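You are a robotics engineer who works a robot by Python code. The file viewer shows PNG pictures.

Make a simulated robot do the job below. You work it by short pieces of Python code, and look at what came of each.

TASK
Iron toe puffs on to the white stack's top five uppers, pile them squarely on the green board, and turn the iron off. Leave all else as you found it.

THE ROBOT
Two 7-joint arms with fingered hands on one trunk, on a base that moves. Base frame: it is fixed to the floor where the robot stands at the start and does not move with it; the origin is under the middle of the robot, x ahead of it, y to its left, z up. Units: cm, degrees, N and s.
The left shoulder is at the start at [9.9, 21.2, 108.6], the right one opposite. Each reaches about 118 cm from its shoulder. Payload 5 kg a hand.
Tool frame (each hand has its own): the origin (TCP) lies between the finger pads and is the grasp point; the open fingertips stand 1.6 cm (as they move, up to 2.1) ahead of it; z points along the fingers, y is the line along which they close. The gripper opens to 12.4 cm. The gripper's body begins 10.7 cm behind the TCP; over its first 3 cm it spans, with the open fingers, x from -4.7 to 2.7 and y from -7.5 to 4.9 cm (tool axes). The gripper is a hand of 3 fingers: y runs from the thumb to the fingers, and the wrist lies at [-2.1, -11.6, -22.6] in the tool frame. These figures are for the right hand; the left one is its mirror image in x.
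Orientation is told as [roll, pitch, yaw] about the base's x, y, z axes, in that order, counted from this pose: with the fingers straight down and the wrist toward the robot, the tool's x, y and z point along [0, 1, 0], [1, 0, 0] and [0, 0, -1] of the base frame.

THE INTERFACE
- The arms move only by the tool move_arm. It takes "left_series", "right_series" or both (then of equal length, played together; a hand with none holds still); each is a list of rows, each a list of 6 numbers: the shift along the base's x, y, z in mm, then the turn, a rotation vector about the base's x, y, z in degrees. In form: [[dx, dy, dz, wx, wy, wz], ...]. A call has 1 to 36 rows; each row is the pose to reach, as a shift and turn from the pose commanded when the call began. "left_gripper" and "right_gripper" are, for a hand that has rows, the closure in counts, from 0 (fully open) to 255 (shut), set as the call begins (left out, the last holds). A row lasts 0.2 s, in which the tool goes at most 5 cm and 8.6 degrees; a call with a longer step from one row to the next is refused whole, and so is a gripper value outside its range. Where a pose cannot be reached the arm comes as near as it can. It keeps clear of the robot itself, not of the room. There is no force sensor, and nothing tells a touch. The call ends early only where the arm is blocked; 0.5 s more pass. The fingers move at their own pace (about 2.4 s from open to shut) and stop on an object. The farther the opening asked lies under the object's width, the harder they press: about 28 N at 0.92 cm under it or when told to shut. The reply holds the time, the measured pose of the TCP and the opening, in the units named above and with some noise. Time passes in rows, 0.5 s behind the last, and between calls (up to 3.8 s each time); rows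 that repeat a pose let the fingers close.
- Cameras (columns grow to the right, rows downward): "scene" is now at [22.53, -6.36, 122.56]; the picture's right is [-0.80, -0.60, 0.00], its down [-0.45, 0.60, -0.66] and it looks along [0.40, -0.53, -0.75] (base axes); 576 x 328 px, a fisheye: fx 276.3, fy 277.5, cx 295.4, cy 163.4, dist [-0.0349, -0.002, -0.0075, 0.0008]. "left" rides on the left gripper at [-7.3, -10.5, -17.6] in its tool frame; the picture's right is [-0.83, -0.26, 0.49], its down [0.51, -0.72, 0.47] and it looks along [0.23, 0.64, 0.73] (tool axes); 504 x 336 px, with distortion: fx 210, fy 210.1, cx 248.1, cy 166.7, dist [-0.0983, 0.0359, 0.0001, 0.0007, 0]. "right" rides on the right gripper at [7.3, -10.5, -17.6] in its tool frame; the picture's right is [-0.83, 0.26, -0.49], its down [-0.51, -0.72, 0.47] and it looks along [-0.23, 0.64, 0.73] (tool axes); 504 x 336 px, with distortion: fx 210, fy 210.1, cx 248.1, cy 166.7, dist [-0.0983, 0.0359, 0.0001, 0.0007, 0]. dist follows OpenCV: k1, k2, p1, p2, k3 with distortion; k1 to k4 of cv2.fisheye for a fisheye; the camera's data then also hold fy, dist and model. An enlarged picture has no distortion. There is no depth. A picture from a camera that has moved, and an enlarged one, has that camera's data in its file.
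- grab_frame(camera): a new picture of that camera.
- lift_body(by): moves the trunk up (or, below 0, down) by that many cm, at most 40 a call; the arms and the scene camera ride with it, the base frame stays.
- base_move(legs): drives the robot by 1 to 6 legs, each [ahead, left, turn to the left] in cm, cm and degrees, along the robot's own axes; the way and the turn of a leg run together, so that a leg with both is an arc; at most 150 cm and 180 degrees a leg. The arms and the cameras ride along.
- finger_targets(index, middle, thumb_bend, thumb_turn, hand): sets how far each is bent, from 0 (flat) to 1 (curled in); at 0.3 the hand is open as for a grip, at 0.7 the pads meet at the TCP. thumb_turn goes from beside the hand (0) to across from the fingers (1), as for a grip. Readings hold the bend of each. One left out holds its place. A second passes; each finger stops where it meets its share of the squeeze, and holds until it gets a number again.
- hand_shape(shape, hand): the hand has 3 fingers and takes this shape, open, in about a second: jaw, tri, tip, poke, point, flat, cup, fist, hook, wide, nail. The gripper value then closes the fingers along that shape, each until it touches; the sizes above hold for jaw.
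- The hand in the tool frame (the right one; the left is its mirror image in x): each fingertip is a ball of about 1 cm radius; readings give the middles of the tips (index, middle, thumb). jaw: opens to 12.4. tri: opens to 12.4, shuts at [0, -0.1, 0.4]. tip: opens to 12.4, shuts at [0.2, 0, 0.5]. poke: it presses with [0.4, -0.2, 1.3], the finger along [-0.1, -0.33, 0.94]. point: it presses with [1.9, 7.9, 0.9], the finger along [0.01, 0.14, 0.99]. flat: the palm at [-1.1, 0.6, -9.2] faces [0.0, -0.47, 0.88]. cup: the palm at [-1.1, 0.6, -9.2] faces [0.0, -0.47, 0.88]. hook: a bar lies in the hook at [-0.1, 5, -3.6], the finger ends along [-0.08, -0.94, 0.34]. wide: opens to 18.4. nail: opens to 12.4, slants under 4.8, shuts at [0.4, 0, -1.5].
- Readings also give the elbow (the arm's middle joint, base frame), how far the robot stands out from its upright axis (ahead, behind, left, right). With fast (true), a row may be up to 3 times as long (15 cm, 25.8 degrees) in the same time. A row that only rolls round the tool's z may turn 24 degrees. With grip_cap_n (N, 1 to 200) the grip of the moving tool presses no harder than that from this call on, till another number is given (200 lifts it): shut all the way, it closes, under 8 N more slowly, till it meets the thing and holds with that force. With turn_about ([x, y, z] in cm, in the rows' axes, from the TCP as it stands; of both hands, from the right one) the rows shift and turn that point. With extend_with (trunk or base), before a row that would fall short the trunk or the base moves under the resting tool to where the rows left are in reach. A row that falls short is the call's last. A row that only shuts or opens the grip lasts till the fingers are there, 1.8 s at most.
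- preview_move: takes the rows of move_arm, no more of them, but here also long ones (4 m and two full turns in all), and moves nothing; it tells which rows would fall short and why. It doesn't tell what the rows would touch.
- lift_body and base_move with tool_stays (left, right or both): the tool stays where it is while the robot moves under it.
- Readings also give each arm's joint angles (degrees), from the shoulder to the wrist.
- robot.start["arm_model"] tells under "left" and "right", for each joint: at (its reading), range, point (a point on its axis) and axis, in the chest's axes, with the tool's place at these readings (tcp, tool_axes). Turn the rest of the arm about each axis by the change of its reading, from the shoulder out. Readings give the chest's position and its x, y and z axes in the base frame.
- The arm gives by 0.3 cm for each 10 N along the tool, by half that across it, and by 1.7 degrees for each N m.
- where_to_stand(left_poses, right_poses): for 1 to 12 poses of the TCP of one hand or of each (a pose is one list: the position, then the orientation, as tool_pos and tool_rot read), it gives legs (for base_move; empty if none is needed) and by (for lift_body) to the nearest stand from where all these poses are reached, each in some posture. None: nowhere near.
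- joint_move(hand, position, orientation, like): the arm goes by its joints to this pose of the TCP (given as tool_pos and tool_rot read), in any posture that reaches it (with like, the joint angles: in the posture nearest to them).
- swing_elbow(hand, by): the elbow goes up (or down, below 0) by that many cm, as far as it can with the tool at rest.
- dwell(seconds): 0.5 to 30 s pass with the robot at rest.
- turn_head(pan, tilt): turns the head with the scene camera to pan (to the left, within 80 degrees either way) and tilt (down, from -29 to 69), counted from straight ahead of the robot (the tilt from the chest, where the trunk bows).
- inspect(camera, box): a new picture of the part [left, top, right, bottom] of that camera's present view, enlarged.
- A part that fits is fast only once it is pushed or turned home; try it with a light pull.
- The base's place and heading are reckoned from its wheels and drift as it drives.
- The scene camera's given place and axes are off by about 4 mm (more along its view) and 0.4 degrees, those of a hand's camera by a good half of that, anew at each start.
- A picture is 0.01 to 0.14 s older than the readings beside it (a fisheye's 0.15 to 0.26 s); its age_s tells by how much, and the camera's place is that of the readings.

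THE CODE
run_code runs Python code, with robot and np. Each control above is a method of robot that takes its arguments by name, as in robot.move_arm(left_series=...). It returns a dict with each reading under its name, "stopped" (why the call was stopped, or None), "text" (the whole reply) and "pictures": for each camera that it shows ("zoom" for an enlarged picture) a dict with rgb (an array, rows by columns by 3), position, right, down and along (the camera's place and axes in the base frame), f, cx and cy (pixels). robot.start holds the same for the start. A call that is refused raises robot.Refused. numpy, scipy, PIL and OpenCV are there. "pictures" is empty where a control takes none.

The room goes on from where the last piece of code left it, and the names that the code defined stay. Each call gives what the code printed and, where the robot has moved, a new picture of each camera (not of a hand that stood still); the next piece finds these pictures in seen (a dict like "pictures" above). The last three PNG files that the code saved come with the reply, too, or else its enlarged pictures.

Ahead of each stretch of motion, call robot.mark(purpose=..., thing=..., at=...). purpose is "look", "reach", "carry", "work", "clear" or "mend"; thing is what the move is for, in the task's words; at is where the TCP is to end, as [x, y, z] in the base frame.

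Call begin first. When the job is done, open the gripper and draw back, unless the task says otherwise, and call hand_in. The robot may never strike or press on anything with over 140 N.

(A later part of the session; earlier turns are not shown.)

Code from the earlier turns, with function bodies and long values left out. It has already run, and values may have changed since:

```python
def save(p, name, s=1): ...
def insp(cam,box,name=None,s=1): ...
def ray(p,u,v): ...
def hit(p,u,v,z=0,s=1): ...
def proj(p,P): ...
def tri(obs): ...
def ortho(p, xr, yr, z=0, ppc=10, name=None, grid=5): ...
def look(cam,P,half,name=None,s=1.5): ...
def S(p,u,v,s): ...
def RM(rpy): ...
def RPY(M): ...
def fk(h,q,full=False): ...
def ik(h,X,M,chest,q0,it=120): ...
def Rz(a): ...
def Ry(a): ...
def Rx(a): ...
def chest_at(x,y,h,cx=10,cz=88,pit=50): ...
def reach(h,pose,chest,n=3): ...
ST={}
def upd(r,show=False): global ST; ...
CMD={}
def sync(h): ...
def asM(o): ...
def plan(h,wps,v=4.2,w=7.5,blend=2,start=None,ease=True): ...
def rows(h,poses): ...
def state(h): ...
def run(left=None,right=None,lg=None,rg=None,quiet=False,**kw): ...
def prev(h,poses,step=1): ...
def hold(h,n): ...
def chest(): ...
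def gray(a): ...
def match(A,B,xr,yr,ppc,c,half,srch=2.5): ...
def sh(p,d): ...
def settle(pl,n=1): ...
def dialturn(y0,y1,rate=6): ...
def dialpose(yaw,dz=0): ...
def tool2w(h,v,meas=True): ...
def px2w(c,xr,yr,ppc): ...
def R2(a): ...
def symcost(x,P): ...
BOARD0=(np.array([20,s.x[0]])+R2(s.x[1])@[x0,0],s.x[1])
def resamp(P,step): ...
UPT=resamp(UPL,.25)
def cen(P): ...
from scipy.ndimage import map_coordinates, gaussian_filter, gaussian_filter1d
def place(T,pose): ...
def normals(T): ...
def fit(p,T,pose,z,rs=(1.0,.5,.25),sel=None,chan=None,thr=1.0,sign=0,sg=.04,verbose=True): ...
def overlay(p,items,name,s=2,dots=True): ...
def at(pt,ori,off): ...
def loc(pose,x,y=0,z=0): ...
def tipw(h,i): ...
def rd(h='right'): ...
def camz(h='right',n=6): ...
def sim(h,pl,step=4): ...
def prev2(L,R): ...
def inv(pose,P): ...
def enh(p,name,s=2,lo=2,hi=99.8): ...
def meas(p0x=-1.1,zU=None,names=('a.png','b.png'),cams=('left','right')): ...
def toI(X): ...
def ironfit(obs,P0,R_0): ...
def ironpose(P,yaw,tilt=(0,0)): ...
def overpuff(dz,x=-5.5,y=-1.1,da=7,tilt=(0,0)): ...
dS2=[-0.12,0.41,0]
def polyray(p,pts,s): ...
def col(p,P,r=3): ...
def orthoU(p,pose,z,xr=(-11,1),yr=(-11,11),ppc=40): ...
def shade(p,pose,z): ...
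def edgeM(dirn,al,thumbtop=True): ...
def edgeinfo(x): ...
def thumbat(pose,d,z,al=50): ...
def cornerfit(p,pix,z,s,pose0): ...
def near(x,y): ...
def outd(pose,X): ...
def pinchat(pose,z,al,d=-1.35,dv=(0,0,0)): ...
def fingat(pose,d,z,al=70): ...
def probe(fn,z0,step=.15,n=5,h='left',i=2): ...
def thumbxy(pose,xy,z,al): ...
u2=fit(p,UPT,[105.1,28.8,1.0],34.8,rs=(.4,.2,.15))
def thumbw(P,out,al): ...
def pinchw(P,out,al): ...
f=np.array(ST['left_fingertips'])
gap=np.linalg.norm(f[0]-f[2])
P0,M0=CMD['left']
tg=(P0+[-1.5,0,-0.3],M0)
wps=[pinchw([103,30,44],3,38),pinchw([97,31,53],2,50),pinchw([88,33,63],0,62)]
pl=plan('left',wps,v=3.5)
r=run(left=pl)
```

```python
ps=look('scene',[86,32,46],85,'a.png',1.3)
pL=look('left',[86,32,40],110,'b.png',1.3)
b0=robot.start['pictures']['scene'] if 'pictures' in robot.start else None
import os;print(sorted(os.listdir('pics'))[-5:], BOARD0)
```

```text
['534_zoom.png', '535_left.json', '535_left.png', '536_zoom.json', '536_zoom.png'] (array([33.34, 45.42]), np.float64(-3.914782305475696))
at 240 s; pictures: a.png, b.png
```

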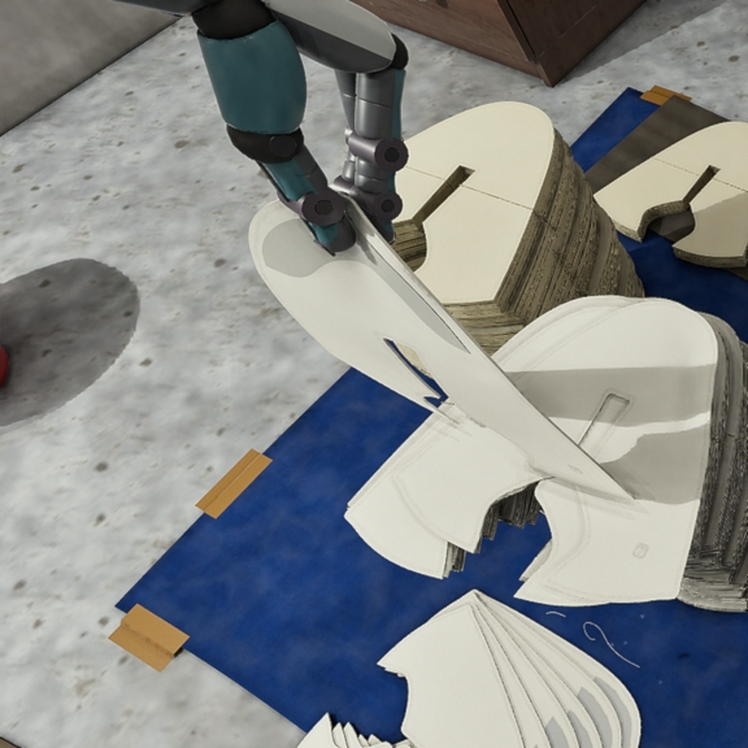

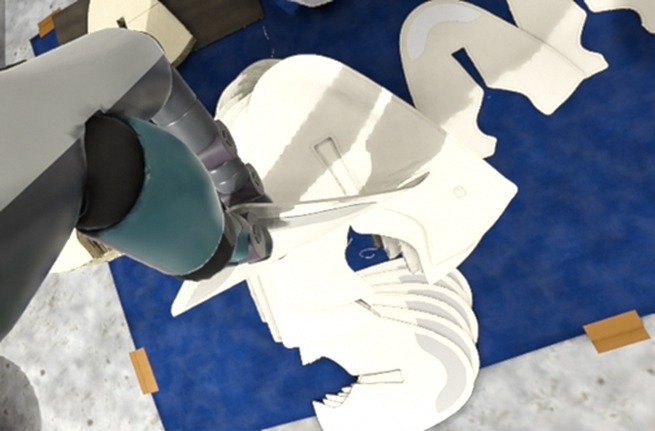

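```python
print(tri([S(ps,632,497,1.3),S(pL,428,172,1.3)]))
wps=[pinchw([85,36,67],0,62),pinchw([62,48,62],-2,58),pinchw([32,48,48],-4,55),pinchw([17,46.5,34],-4,55)]
pl=plan('left',wps,v=4.2)
sim('left',pl,3)
pl2=plan('left',[pinchw([17,46.3,24],-4,50),pinchw([25,45.9,11],-4,38),pinchw([31,45.6,3.5],-4,28)],start=pl[-1])
sim('left',pl+pl2,4)
prev('left',pl+pl2)
p0=robot.start['pictures']['scene']
```

```text
(array([84.28, 20.13, 37.41]), [0.025247372860236025, 0.02524737286021439])
0 [87.63 33.48 64.17] [ 0. 28.  0.] [104.  72. -48. 122.  84. -96.  23.] 0.0 [47.16 49.17 78.96]
3 [79.67 38.79 66.19] [ 0.01 28.97 -0.48] [101.  86. -46. 123.  91. -91.  14.] 0.0 [37.3  48.16 84.78]
6 [68.96 44.38 63.85] [ 0.02 30.83 -1.41] [ 97. 104. -52. 124.  97. -78.  -1.] 0.0 [26.67 43.31 93.61]
9 [58.09 47.89 60.45] [ 0.01 32.41 -2.27] [ 96. 117. -65. 124.  99. -66. -15.] 0.0 [20.36 37.41 99.67]
12 [46.95 47.89 55.24] [ 0.02 33.53 -3.01] [ 97. 126. -80. 126.  98. -56. -27.] 0.0 [ 16.28  31.95 103.09]
15 [35.81 47.88 50.02] [ 0.01 34.64 -3.76] [ 98. 132. -94. 123.  97. -47. -39.] 0.0 [ 13.74  28.15 104.2 ]
18 [26.15 47.27 42.67] [-0. 35. -4.] [ 102.  132. -110.  117.   96.  -37.  -50.] 0.0 [ 12.28  27.39 102.19]
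21 [18.07 46.46 35.13] [-0. 35. -4.] [ 108.  129. -125.  108.   99.  -30.  -61.] 0.0 [10.99 27.74 97.98]
22 [17.25 46.38 34.37] [ 0. 35. -4.] [ 109.  129. -126.  106.   99.  -29.  -62.] 0.0 [10.81 27.71 97.42]
0 [87.63 33.48 64.17] [ 0. 28.  0.] [104.  72. -48. 122.  84. -96.  23.] 0.0 [47.16 49.17 78.96]
4 [76.1  40.66 65.41] [ 0.02 29.59 -0.78] [ 99.  92. -47. 124.  93. -86.   9.] 0.0 [33.19 46.87 87.74]
8 [61.77 47.46 61.96] [ 0.01 31.98 -2.01] [ 96. 113. -60. 124.  99. -70. -11.] 0.0 [22.2  39.42 97.96]
12 [46.95 47.89 55.24] [ 0.02 33.53 -3.01] [ 97. 126. -80. 126.  98. -56. -27.] 0.0 [ 16.28  31.95 103.09]
16 [32.32 47.79 47.97] [ 0.   34.9  -3.93] [ 99. 132. -99. 121.  96. -44. -43.] 0.0 [ 13.13  27.47 103.95]
20 [20.18 46.68 37.11] [-0. 35. -4.] [ 106.  130. -121.  110.   97.  -31.  -57.] 0.01 [11.39 27.71 99.29]
24 [17.26 46.31 30.61] [-0.   36.87 -4.  ] [ 110.  124. -131.  104.   95.  -25.  -56.] 0.01 [12.65 30.98 95.43]
28 [22.26 45.93 16.27] [ 0.   47.41 -4.  ] [ 105.   93. -145.   95.   57.  -15.    3.] 0.01 [29.11 45.14 84.26]
32 [30.73 45.51  4.54] [ 0.   60.91 -4.  ] [  96.   65. -145.   79.   71.  -22.   13.] 0.0 [46.89 46.81 69.88]
33 [31.39 45.47  3.71] [ 0. 62. -4.] [  96.   63. -145.   77.   74.  -23.   12.] 0.01 [48.03 46.45 68.78]
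every row is in reach
left fingertips at the last pose, as now bent (base frame): [[31.1, 44.6, 2.8], [31.2, 47.1, 3.1], [30.4, 45.6, 4.5]]
at 240 s; pictures: scene
```

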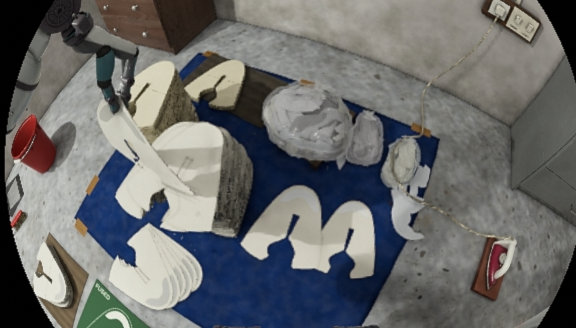

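```python
wps=[pinchw([85,36,67],0,62),pinchw([62,48,62],-2,58),pinchw([32,48,48],-4,55),pinchw([16,47,39],-4,52)]
pl=plan('left',wps,v=4.2)
pl2=plan('left',[pinchw([7,47.2,29],-4,50),pinchw([14,46.7,20.5],-4,45),pinchw([25,45.9,9],-4,35),pinchw([31,45.6,3.5],-4,28)],start=pl[-1])
sim('left',pl+pl2,4)
rr=prev('left',pl+pl2)
if 'every row is in reach' in rr['text']:
    robot.mark(purpose="carry",thing="top upper",at=[31.1,45.5,3.5])
    r=run(left=pl)
    pL=robot.grab_frame(camera='left')['pictures']['left']
    ortho(pL,(-5,45),(20,70),0.4,16,'a.png')
```

```text
0 [87.61 33.5  64.19] [ 0. 28.  0.] [104.  72. -48. 122.  84. -96.  23.] 0.0 [47.14 49.17 78.98]
4 [75.72 40.85 65.33] [ 0.02 29.65 -0.82] [ 99.  93. -47. 124.  93. -86.   9.] 0.0 [32.78 46.71 88.06]
8 [61.08 47.6  61.71] [ 0.01 32.07 -2.06] [ 96. 114. -61. 124.  99. -70. -12.] 0.0 [21.84 39.04 98.32]
12 [45.93 47.89 54.76] [ 0.02 33.63 -3.08] [ 97. 127. -81. 126.  98. -55. -28.] 0.0 [ 16.01  31.53 103.29]
16 [30.84 47.77 47.53] [ 0.   35.3  -3.97] [  99.  133. -101.  121.   97.  -43.  -45.] 0.0 [ 12.91  27.11 104.01]
20 [17.28 46.94 39.92] [ 0.   37.81 -4.  ] [ 104.  133. -118.  110.   97.  -34.  -59.] 0.0 [ 10.91  25.95 101.14]
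24 [10.9  47.   33.37] [ 0.  39.2 -4. ] [ 111.  129. -130.  101.   99.  -30.  -66.] 0.01 [10.26 27.28 96.43]
28 [14.27 46.58 20.99] [ 0.   45.12 -4.  ] [ 103.  103. -143.   94.   79.  -10.  -27.] 0.01 [23.14 41.73 88.93]
32 [25.53 45.78  9.2 ] [-0.   55.39 -4.  ] [  98.   77. -145.   86.   58.  -18.   18.] 0.01 [39.68 47.56 75.79]
35 [31.39 45.47  3.71] [ 0. 62. -4.] [  96.   63. -145.   77.   74.  -23.   12.] 0.01 [48.   46.45 68.78]
every row is in reach
left fingertips at the last pose, as now bent (base frame): [[31.1, 44.6, 2.8], [31.2, 47.1, 3.1], [30.4, 45.6, 4.5]]
left t 245.3 pos [16.21, 46.63, 39.48] rot [0.2, 38.0, -4.0] | cmd [16.27 46.88 39.35] [ 0. 38. -4.] | w 0.0 tips [[-0.92, 0.68, 0.57], [1.58, 0.41, 0.4], [0.03, -1.14, 0.49]] q [106.9, 134.0, -119.9, 109.8, 95.9, -35.7, -59.6] elb [10.07, 24.9, 100.38]
at 245 s; pictures: scene, left, a.png
```

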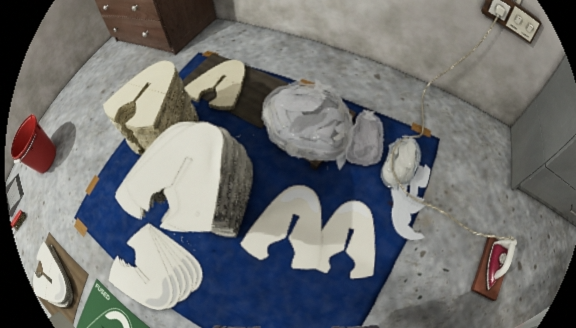

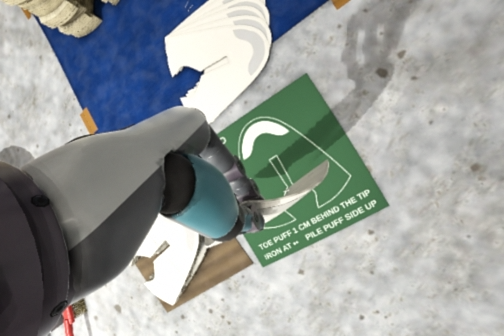

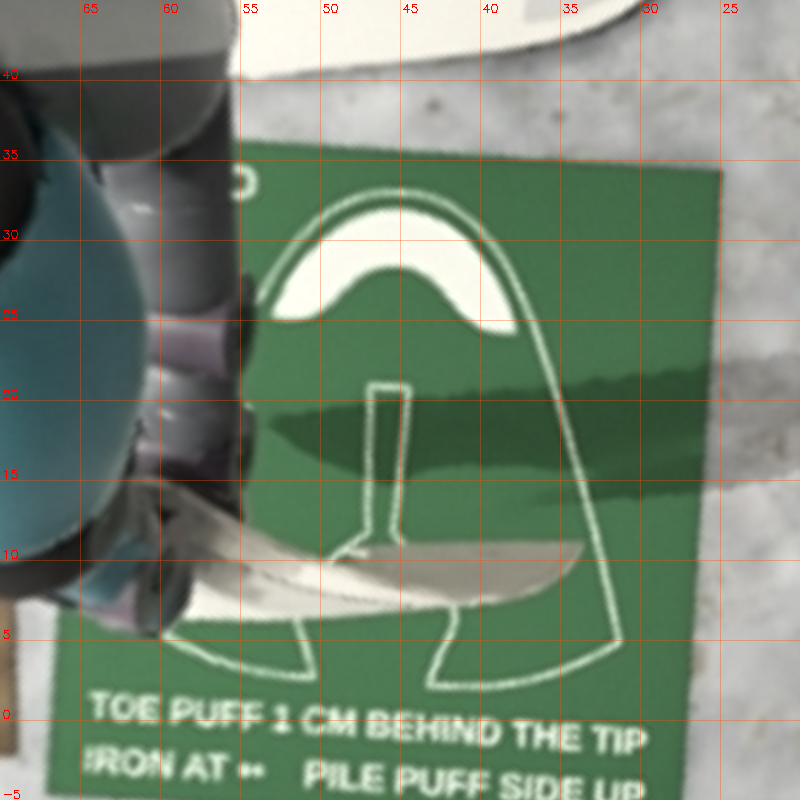

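```python
pz=look('left',[17,45,0.4],85,'b.png',1.3)
def fitline(p,T,pose,z):
    g=gaussian_filter(p['rgb'].astype(np.float32)[...,0],1.2)
    from scipy.optimize import minimize
    def f(x):
        uv=proj(p,np.c_[place(T,x),np.full(len(T),z)]);return -np.minimum(map_coordinates(g,[uv[:,1],uv[:,0]],order=1),200).mean()
    s=minimize(f,pose,method='Nelder-Mead',options=dict(initial_simplex=np.array(pose)+np.r_[np.zeros((1,3)),np.diag([.2,.2,.5])]));return s.x
L=place(UPT,[33.1,45.1,-3.1]);sel=(L[:,1]<53)&((L[:,0]>12.5)|(L[:,0]<5.5))
BD=fitline(pz,UPT[sel],[33.1,45.1,-3.1],0.4);print(BD)
overlay(pz,[(UPT,BD,.4)],'c.png',1.6)
c=np.array(pL['position']);print(c)
for z in (12,13.5,15):
    print(c+(np.array([11.2,33.5,.4])-c)*(c[2]-z)/(c[2]-.4))
```

```text
[32.86 44.82 -3.74]
[18.31 39.18 59.83]
[12.59 34.61 12.  ]
[12.77 34.75 13.5 ]
[12.95 34.9  15.  ]
at 248 s; pictures: b.png, c.png
```

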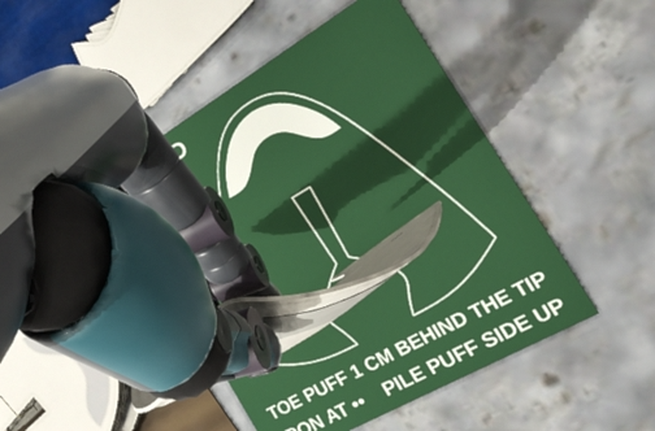

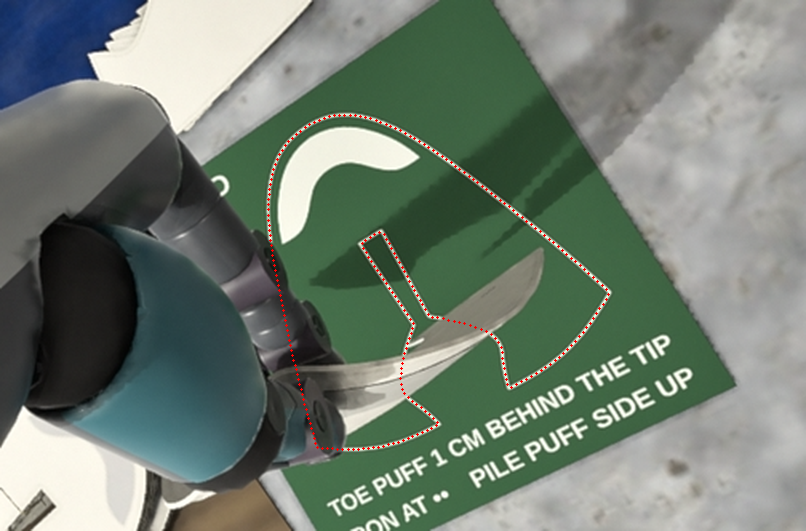

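```python
def layp(s,z,al,dy=0,dyaw=0): return pinchw(loc(BD,s,dy,z),BD[2]+dyaw,al)
wps=[layp(-28,31,50,0,1.5),(*layp(-28.5,29,50,0,1.5),2),(*layp(-26,26,48,0,1.5),2.5),layp(-20,19,44,0,1.5),layp(-11.5,10.5,38,0,1.5),(*layp(-4.6,4.2,33,0,1.5),2.5),(*layp(-3.2,3.2,32,0,1.5),1.0)]
pl=plan('left',wps,v=3,blend=1.5)
rr=prev('left',pl)
if 'every row is in reach' in rr['text']:
    r=run(left=pl)
    pL=robot.grab_frame(camera='left')['pictures']['left']
    ortho(pL,(-5,45),(20,70),0.6,16,'a.png')
    overlay(pL,[(UPT,BD,.6)],'c.png',2)
```

```text
every row is in reach
left fingertips at the last pose, as now bent (base frame): [[29.8, 44.0, 2.5], [29.9, 46.5, 2.8], [29.0, 45.0, 4.2]]
left t 253.8 pos [29.99, 45.12, 3.38] rot [0.5, 57.6, -1.9] | cmd [30.04 44.92  3.44] [ 0.   58.   -2.24] | w 0.0 tips [[-0.8, 0.72, 0.58], [1.58, 0.41, 0.4], [0.03, -1.14, 0.49]] q [78.9, 70.7, -120.1, 78.2, 66.9, -25.3, 8.5] elb [40.44, 45.87, 69.57]
at 254 s; pictures: scene, left, a.png, c.png
```

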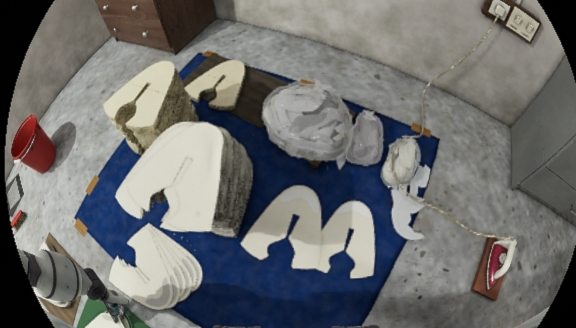

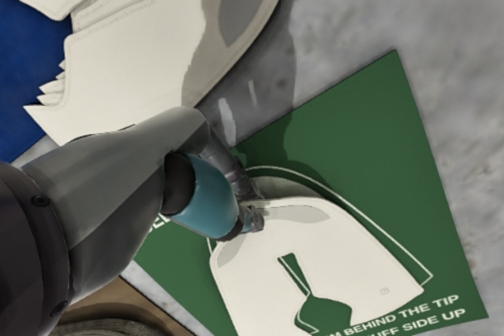

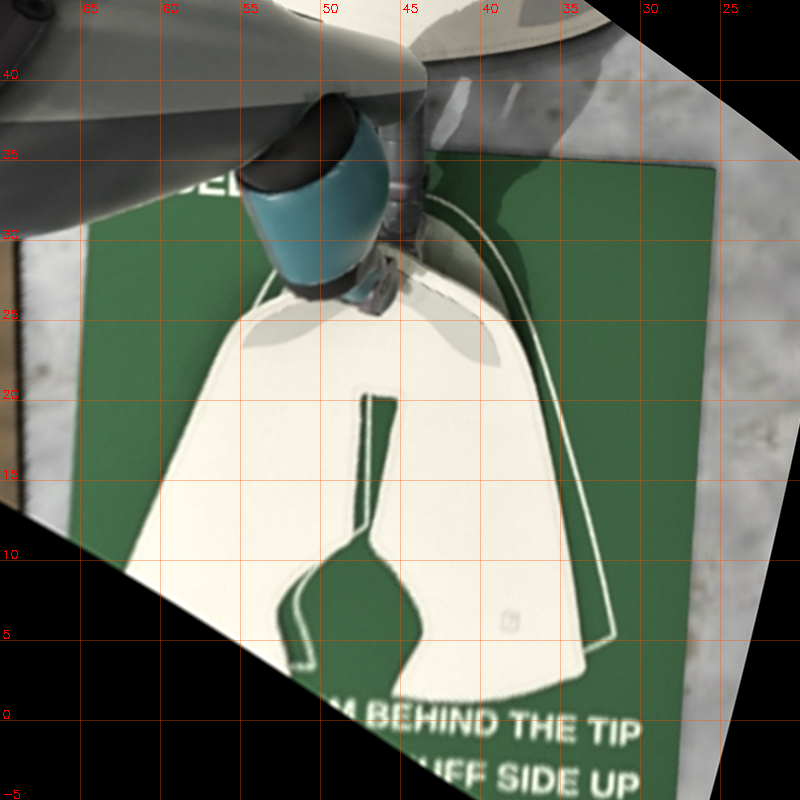

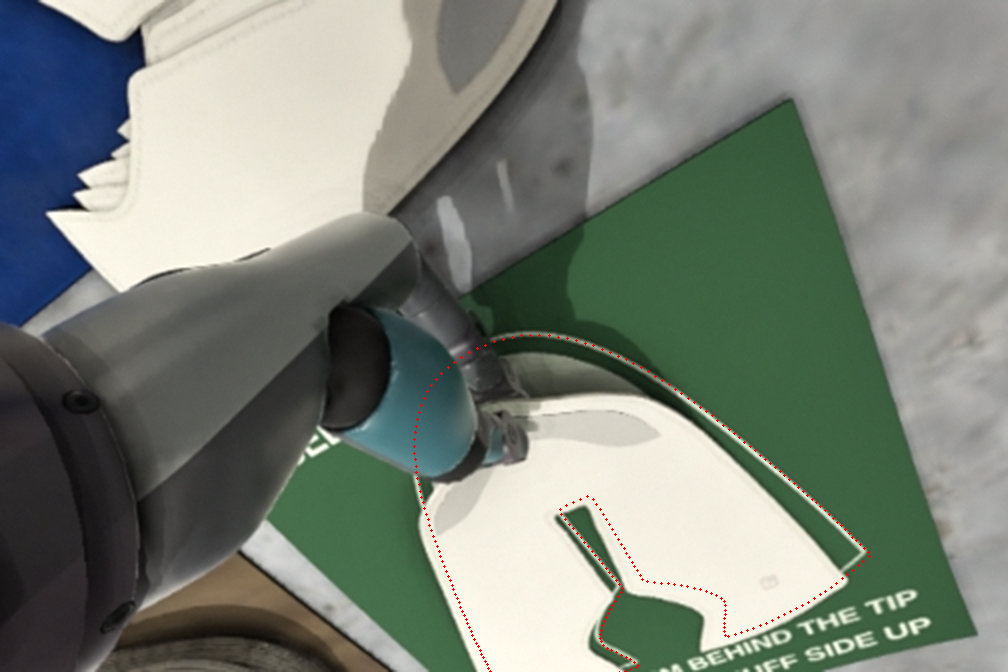

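```python
tg=layp(-2.2,3.1,30,-0.45,6)
r=run(left=plan('left',[tg],v=.4,w=1.5,blend=1))
pL=robot.grab_frame(camera='left')['pictures']['left']
ortho(pL,(-5,45),(20,70),0.6,16,'a.png')
overlay(pL,[(UPT,BD,.6)],'c.png',2)
```

```text
left t 255.2 pos [31.0, 44.42, 3.36] rot [-0.3, 59.5, 1.7] | cmd [31.03 44.43  3.33] [ 0.   60.    2.26] | w 0.0 tips [[-0.8, 0.72, 0.58], [1.57, 0.38, 0.34], [0.03, -1.14, 0.49]] q [79.3, 69.6, -119.4, 76.7, 74.1, -28.0, 6.0] elb [41.08, 46.0, 68.78]
at 255 s; pictures: scene, left, a.png, c.png
```

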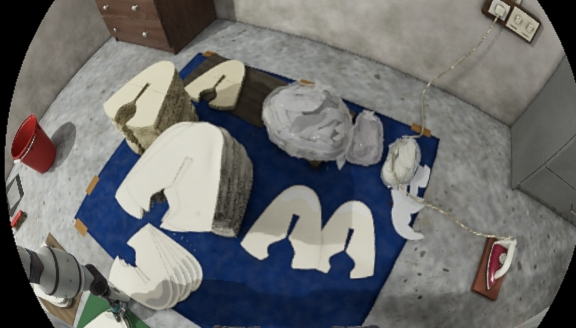

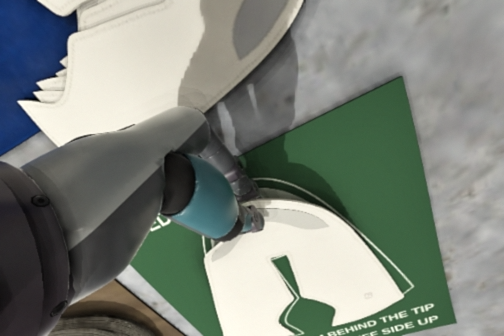

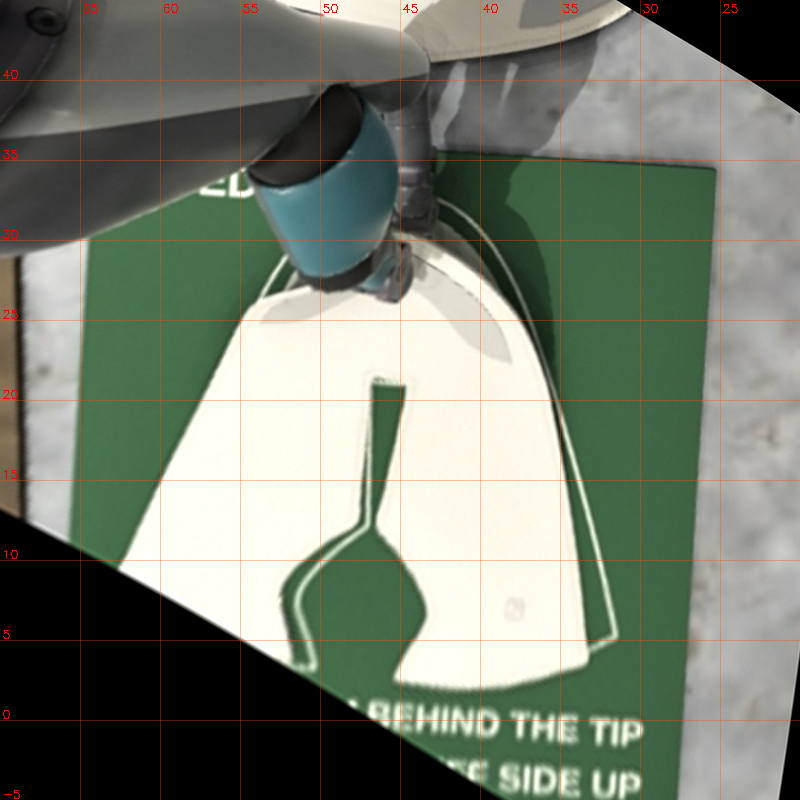

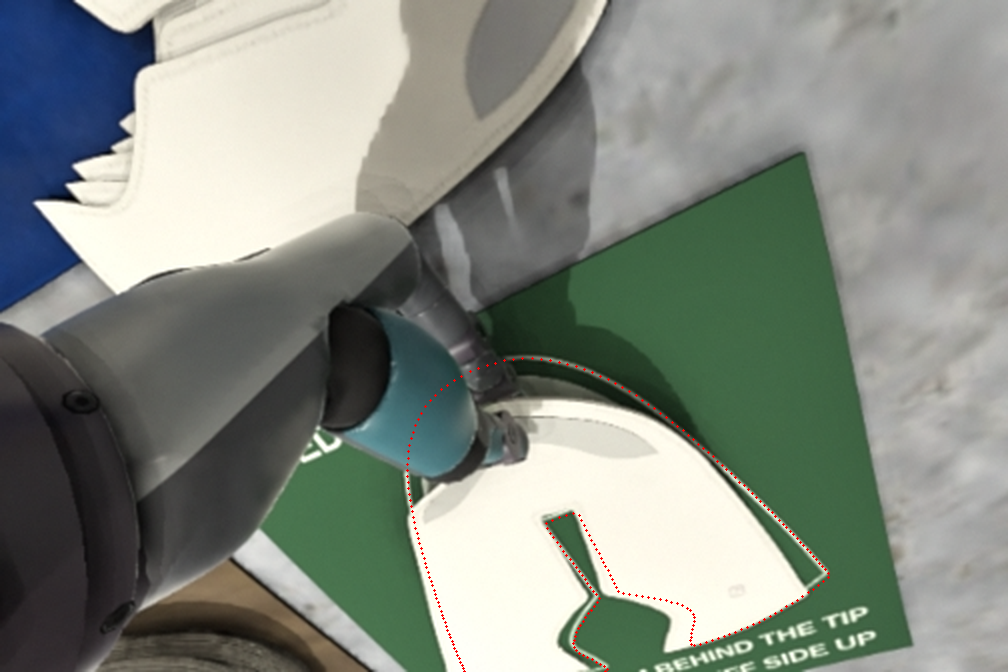

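```python
tg=layp(-2.2,2.9,29,0.45,3)
r=run(left=plan('left',[tg],v=.5,w=2,blend=1),quiet=True)
out=layp(3.5,4.5,29,0.45,3)
robot.mark(purpose="clear",thing="top upper",at=list(map(float,out[0])))
r=upd(robot.finger_targets(thumb_bend=0.55,hand='left'))
print(tipw('left',0),tipw('left',1),tipw('left',2))
wps=[(*layp(1.0,3.1,29,0.45,3),1.2),layp(4,8,35,0.45,3),layp(4,20,50,0.45,3)]
r=run(left=plan('left',wps,v=3,blend=1.5))
pL=robot.grab_frame(camera='left')['pictures']['left']
ortho(pL,(-5,45),(20,70),0.6,16,'a.png')
overlay(pL,[(UPT,BD,.6)],'c.png',2)
```

```text
[30.78 44.73  3.35] [31.02 46.86  2.82] [29.44 45.65  5.3 ]
left t 260.2 pos [37.11, 44.76, 20.44] rot [0.5, 39.8, -0.7] | cmd [37.17 44.91 20.34] [-0.   40.   -0.74] | w 1.72 tips [[-0.81, -0.69, 0.05], [1.59, 0.07, 0.29], [0.42, -3.73, 0.44]] q [86.4, 96.9, -112.1, 106.1, 59.7, -23.2, 5.5] elb [28.67, 45.22, 87.05]
at 260 s; pictures: scene, left, a.png, c.png
```

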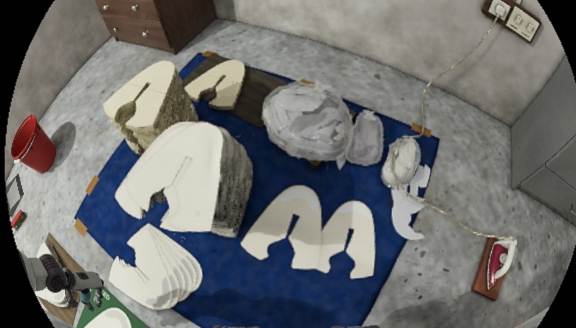

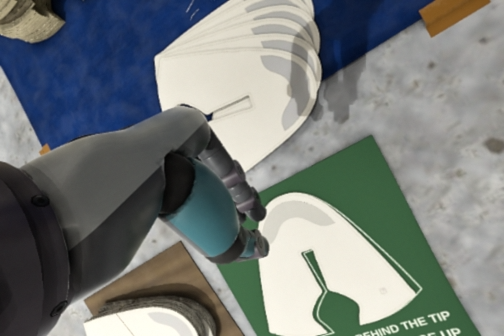

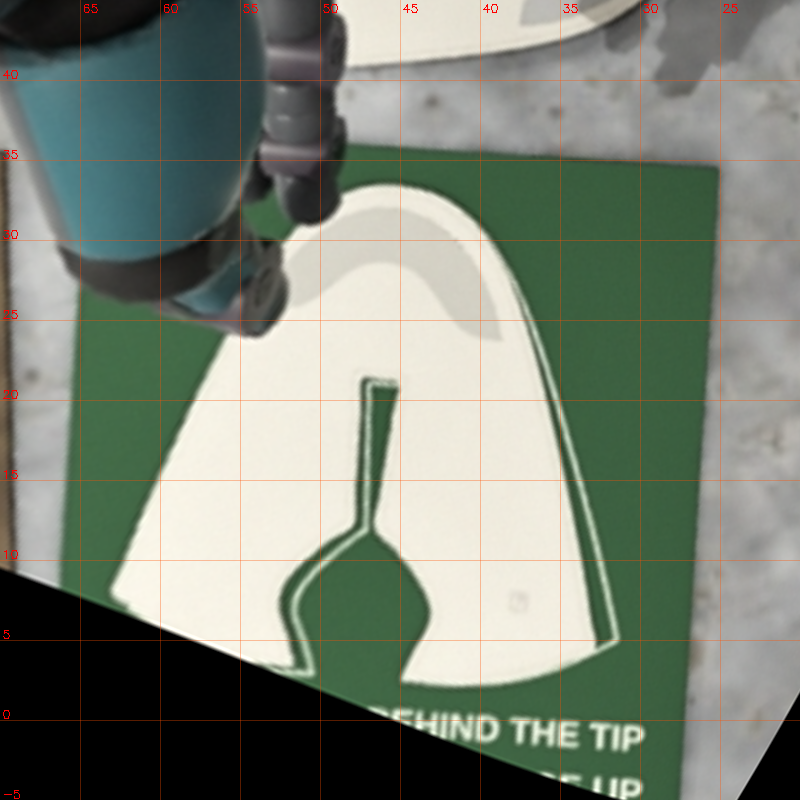

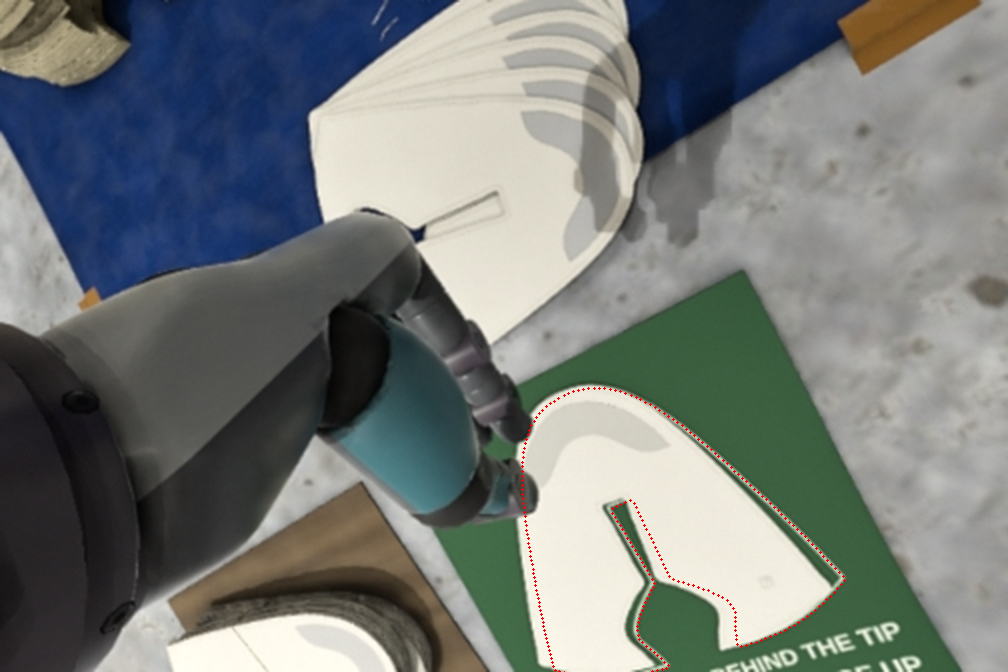

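```python
pz=look('left',[17,46,0.6],110)
PILE=[fit(pz,UPT,[33.3,45.3,-5.5],0.6,sign=-1,rs=(1,.5,.3))];BD2=BD.copy()
ps=look('scene',[90,31,35],62);p=sh(ps,dS2)
u2=fit(p,UPT,u2,34.8,rs=(.6,.3,.15))
ortho(p,(68,112),(8,52),34.8,20,'a.png',grid=5)
overlay(p,[(UPT,u2,34.8)],'b.png',1.6)
save(look('scene',[95,41,34],25),'c.png',1.4)
```

```text
fit [33.08 44.78 -6.67] n 494 / 532 inl 252 med 0.078
fit [105.35  28.7    0.47] n 532 / 532 inl 264 med 0.082
at 260 s; pictures: a.png, b.png, c.png
```

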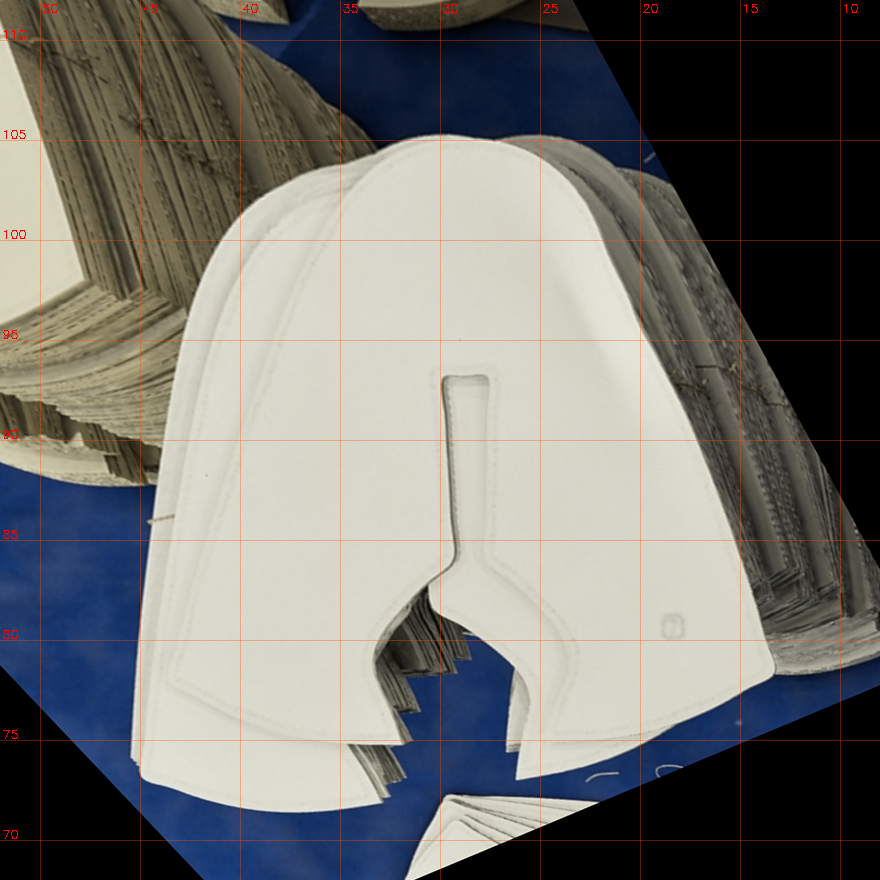

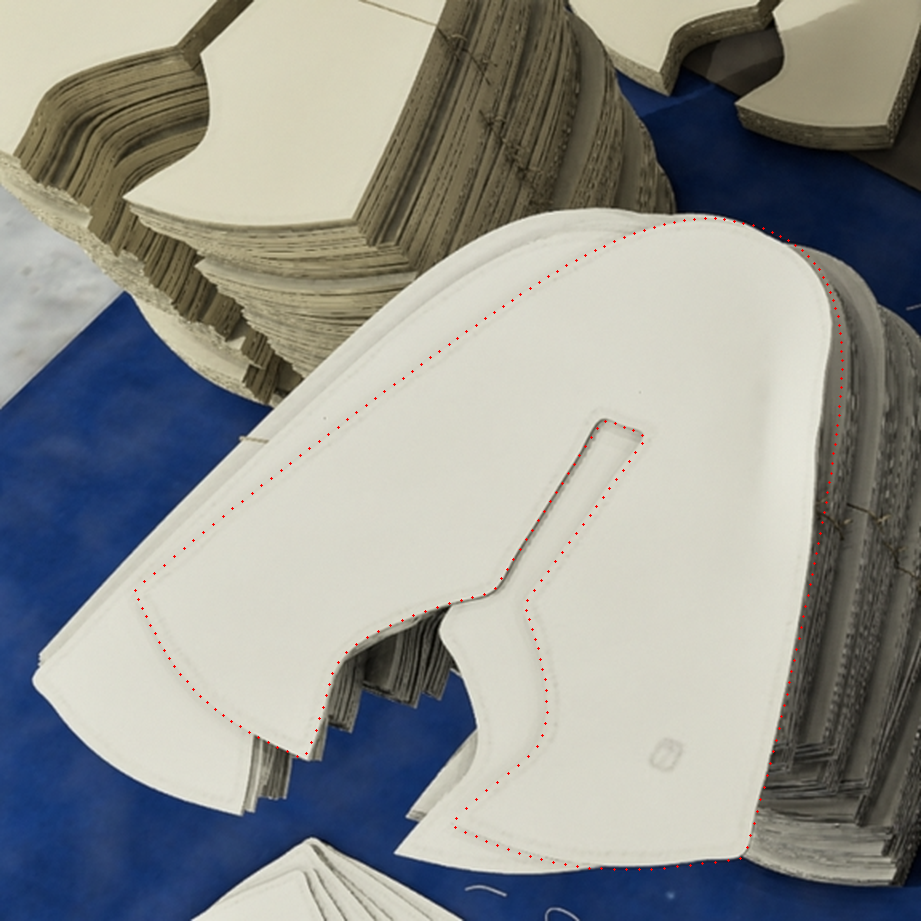

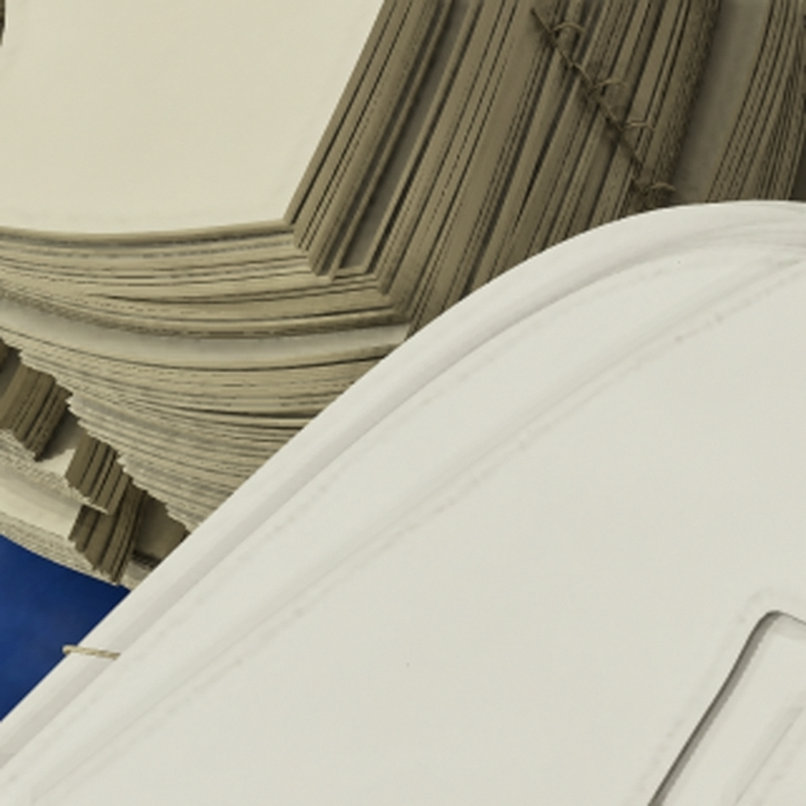

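```python
FING=np.array([0.37,7.1,0.45]);u3=np.array([102.55,35.15,10.4]);UB=np.array([103.8,36.5,12.])
u2t=np.array([103.9,34.8,12.3])
wps=[(np.array([48,45,34.]),RM([0,35,-10])),(np.array([74,34,48.]),RM([0,25,-42])),fingat(u2,3.0,41,70),(*fingat(u2,2.6,33.5,70),2.5),(*fingat(u2,1.2,33.5,70),1.2),(*fingat(u2t,0.85,33.5,70),1.0)]
pl=plan('left',wps,v=4.5,blend=1.5)
rr=prev('left',pl)
if 'every row is in reach' in rr['text']:
    robot.mark(purpose="mend",thing="second upper",at=list(map(float,wps[-1][0])))
    r=run(left=pl,lg=0,grip_cap_n=8)
    ps=look('scene',[90,31,35],62);p=sh(ps,dS2)
    ortho(p,(68,112),(8,52),34.8,20,'a.png',grid=5)
```

```text
every row is in reach
left fingertips at the last pose, as now bent (base frame): [[93.2, 28.9, 36.5], [95.5, 29.8, 36.0], [92.4, 32.0, 37.1]]
left t 265.9 pos [94.36, 28.88, 36.22] rot [0.0, 19.8, -53.5] | cmd [94.29 28.82 36.35] [ -0.    20.   -53.48] | w 11.86 tips [[-0.93, 7.04, 0.42], [1.59, 7.1, 0.51], [0.12, -7.3, 0.23]] q [103.6, 62.2, -79.9, 108.7, 78.4, -61.7, -31.9] elb [54.33, 47.89, 72.63]
at 266 s; pictures: scene, left, a.png
```

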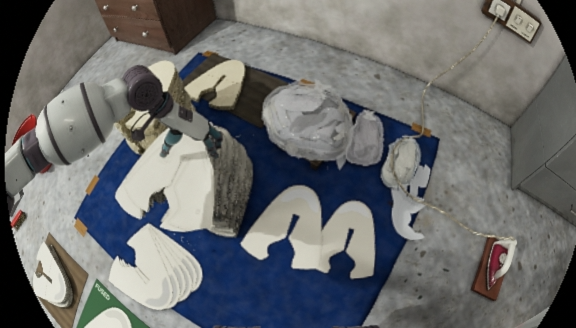

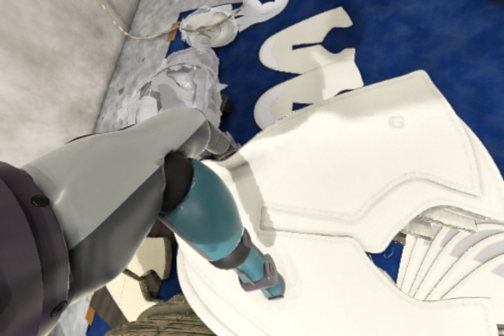

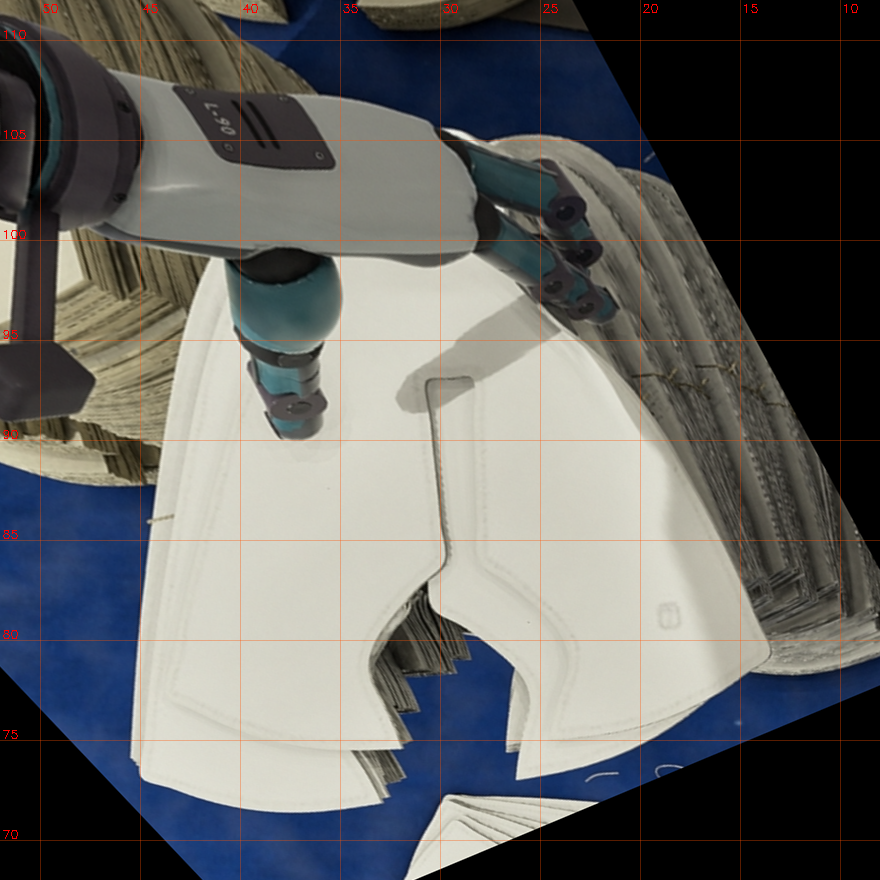

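```python
a=look('scene',[97,24,34],30,'a.png',1.3)
b=look('left',[97,24,34],70,'b.png',1.3)
```

```text
at 266 s; pictures: a.png, b.png
```

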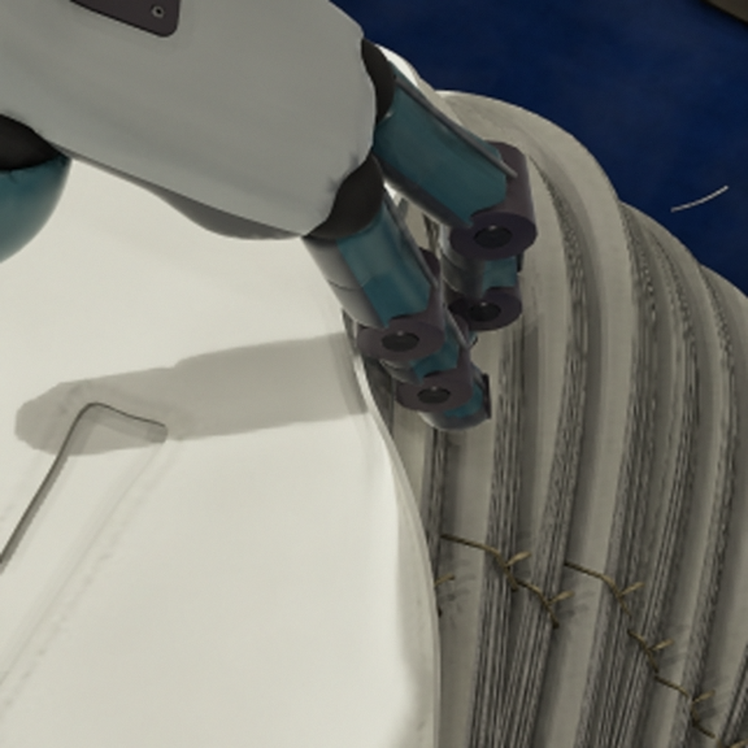

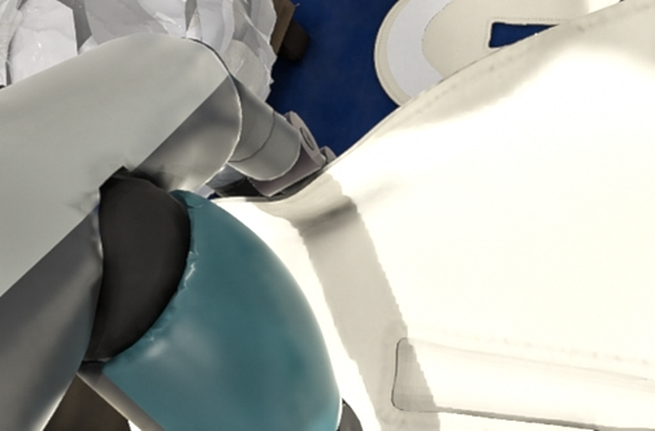

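```python
tg=fingat(u2,2.2,32.0,66)
robot.mark(purpose="mend",thing="second upper",at=list(map(float,tg[0])))
r=run(left=plan('left',[fingat(u2,0,33.0,70),tg],v=2,blend=1))
ps=look('scene',[92,30,35],62);p=sh(ps,dS2)
ortho(p,(68,112),(8,52),34.8,20,'a.png',grid=5)
b=look('left',[97,24,34],90,'b.png',1.3)
a=look('scene',[97,24,34],30,'c.png',1.3)
```

```text
left t 267.0 pos [95.28, 23.46, 35.14] rot [0.5, 23.8, -65.6] | cmd [95.38 23.4  35.3 ] [ -0.    24.   -65.31] | w 11.86 tips [[-0.93, 7.04, 0.42], [1.59, 7.1, 0.51], [0.12, -7.3, 0.23]] q [105.3, 55.8, -83.2, 110.4, 73.9, -66.9, -34.6] elb [58.7, 46.83, 71.07]
at 267 s; pictures: scene, left, a.png, b.png, c.png
```

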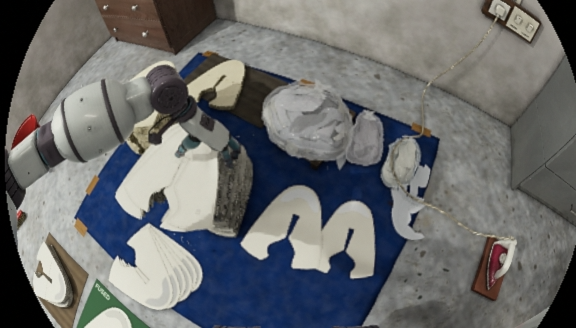

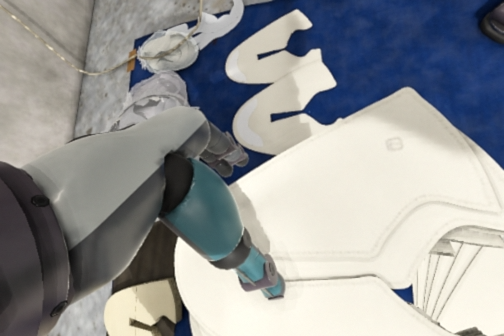

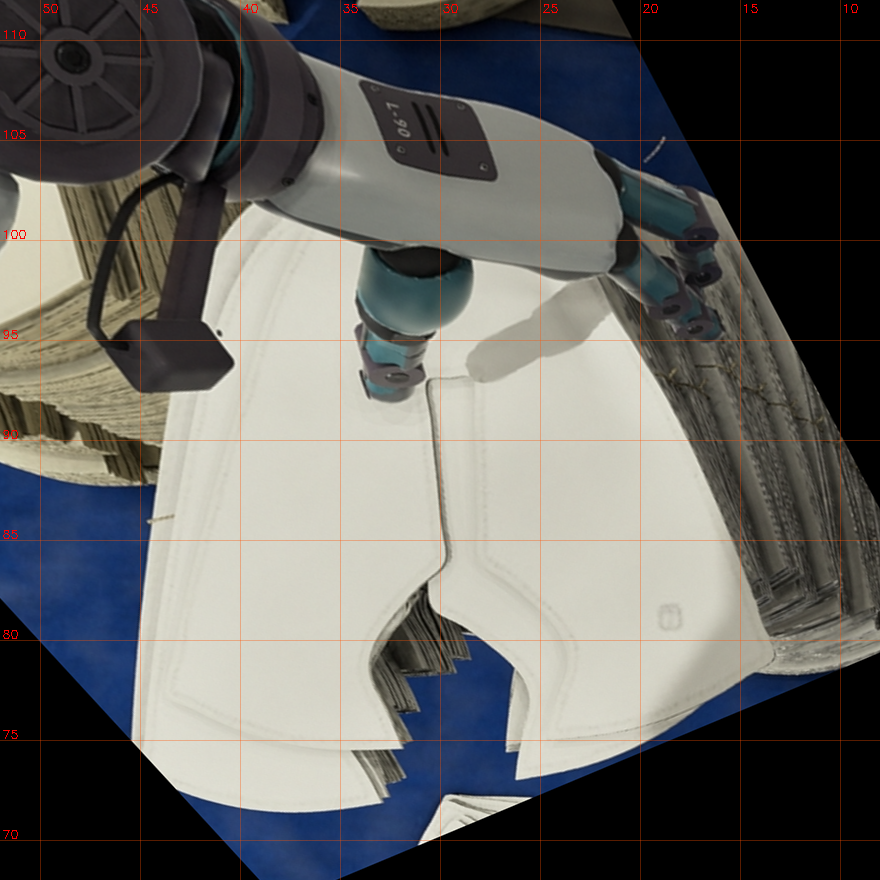

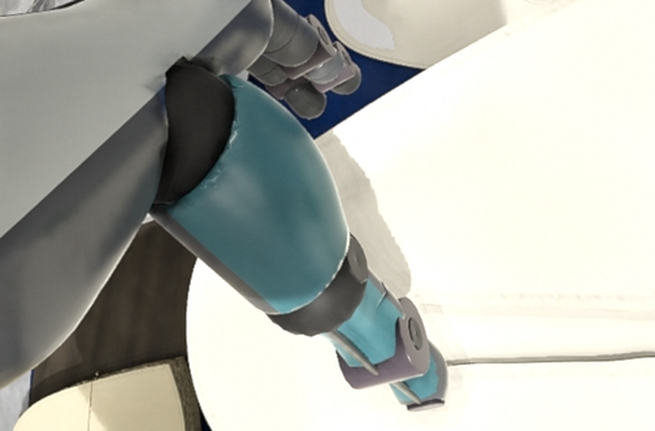

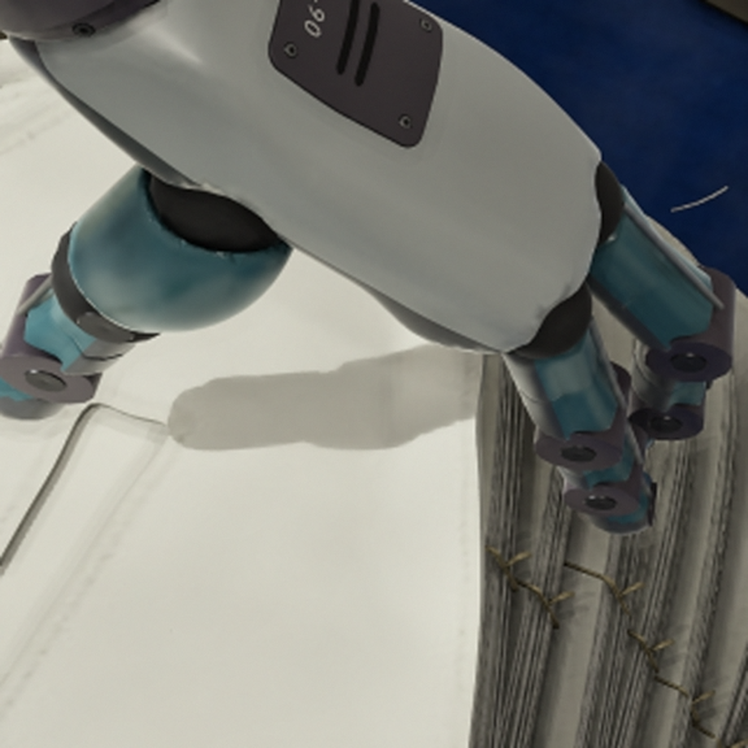

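```python
u2=fit(p,UPT,[105.2,29.9,3],34.8,rs=(.6,.3,.15),sel=(UPT[:,0]<-11)|(UPT[:,1]>6))
s0=loc(u2,-13.3,0.0,35.42);print(s0)
tg=thumbw(s0,-58,68)
robot.mark(purpose="mend",thing="second upper",at=list(map(float,tg[0])))
r=run(left=plan('left',[thumbw(s0+[0,0,.8],-58,68),(*tg,.6)],v=2,blend=1),grip_cap_n=1.5)
print(tipw('left',2),ST['left_fingertips'],ST['left_bend'])
r=upd(robot.finger_targets(thumb_bend=0.45,hand='left'))
print(tipw('left',2),ST['left_fingertips'],ST['left_bend'],ST['clock'])
b=look('left',s0,50,'b.png',1.3)
a=look('scene',s0,20,'c.png',1.3)
```

```text
fit [105.32  30.18   3.49] n 436 / 440 inl 329 med 0.05
[92.05 29.37 35.42]
left t 268.3 pos [95.65, 23.6, 32.89] rot [0.0, 21.9, -58.3] | cmd [95.62 23.64 32.91] [  0.  22. -58.] | w 11.86 tips [[-0.93, 7.04, 0.42], [1.59, 7.1, 0.51], [0.12, -7.3, 0.23]] q [102.6, 55.8, -82.3, 108.2, 72.7, -63.1, -29.5] elb [58.33, 46.02, 69.98]
[92.15 29.5  35.4 ] [[-0.93, 7.04, 0.42], [1.59, 7.1, 0.51], [0.12, -7.3, 0.23]] [0.3, 0.3, 0.33, 0.97]
[91.93 29.48 35.45] [[-0.93, 7.04, 0.42], [1.59, 7.1, 0.51], [-0.08, -7.42, 0.23]] [0.3, 0.3, 0.29, 0.96] 269.2
at 269 s; pictures: scene, left, b.png, c.png
```

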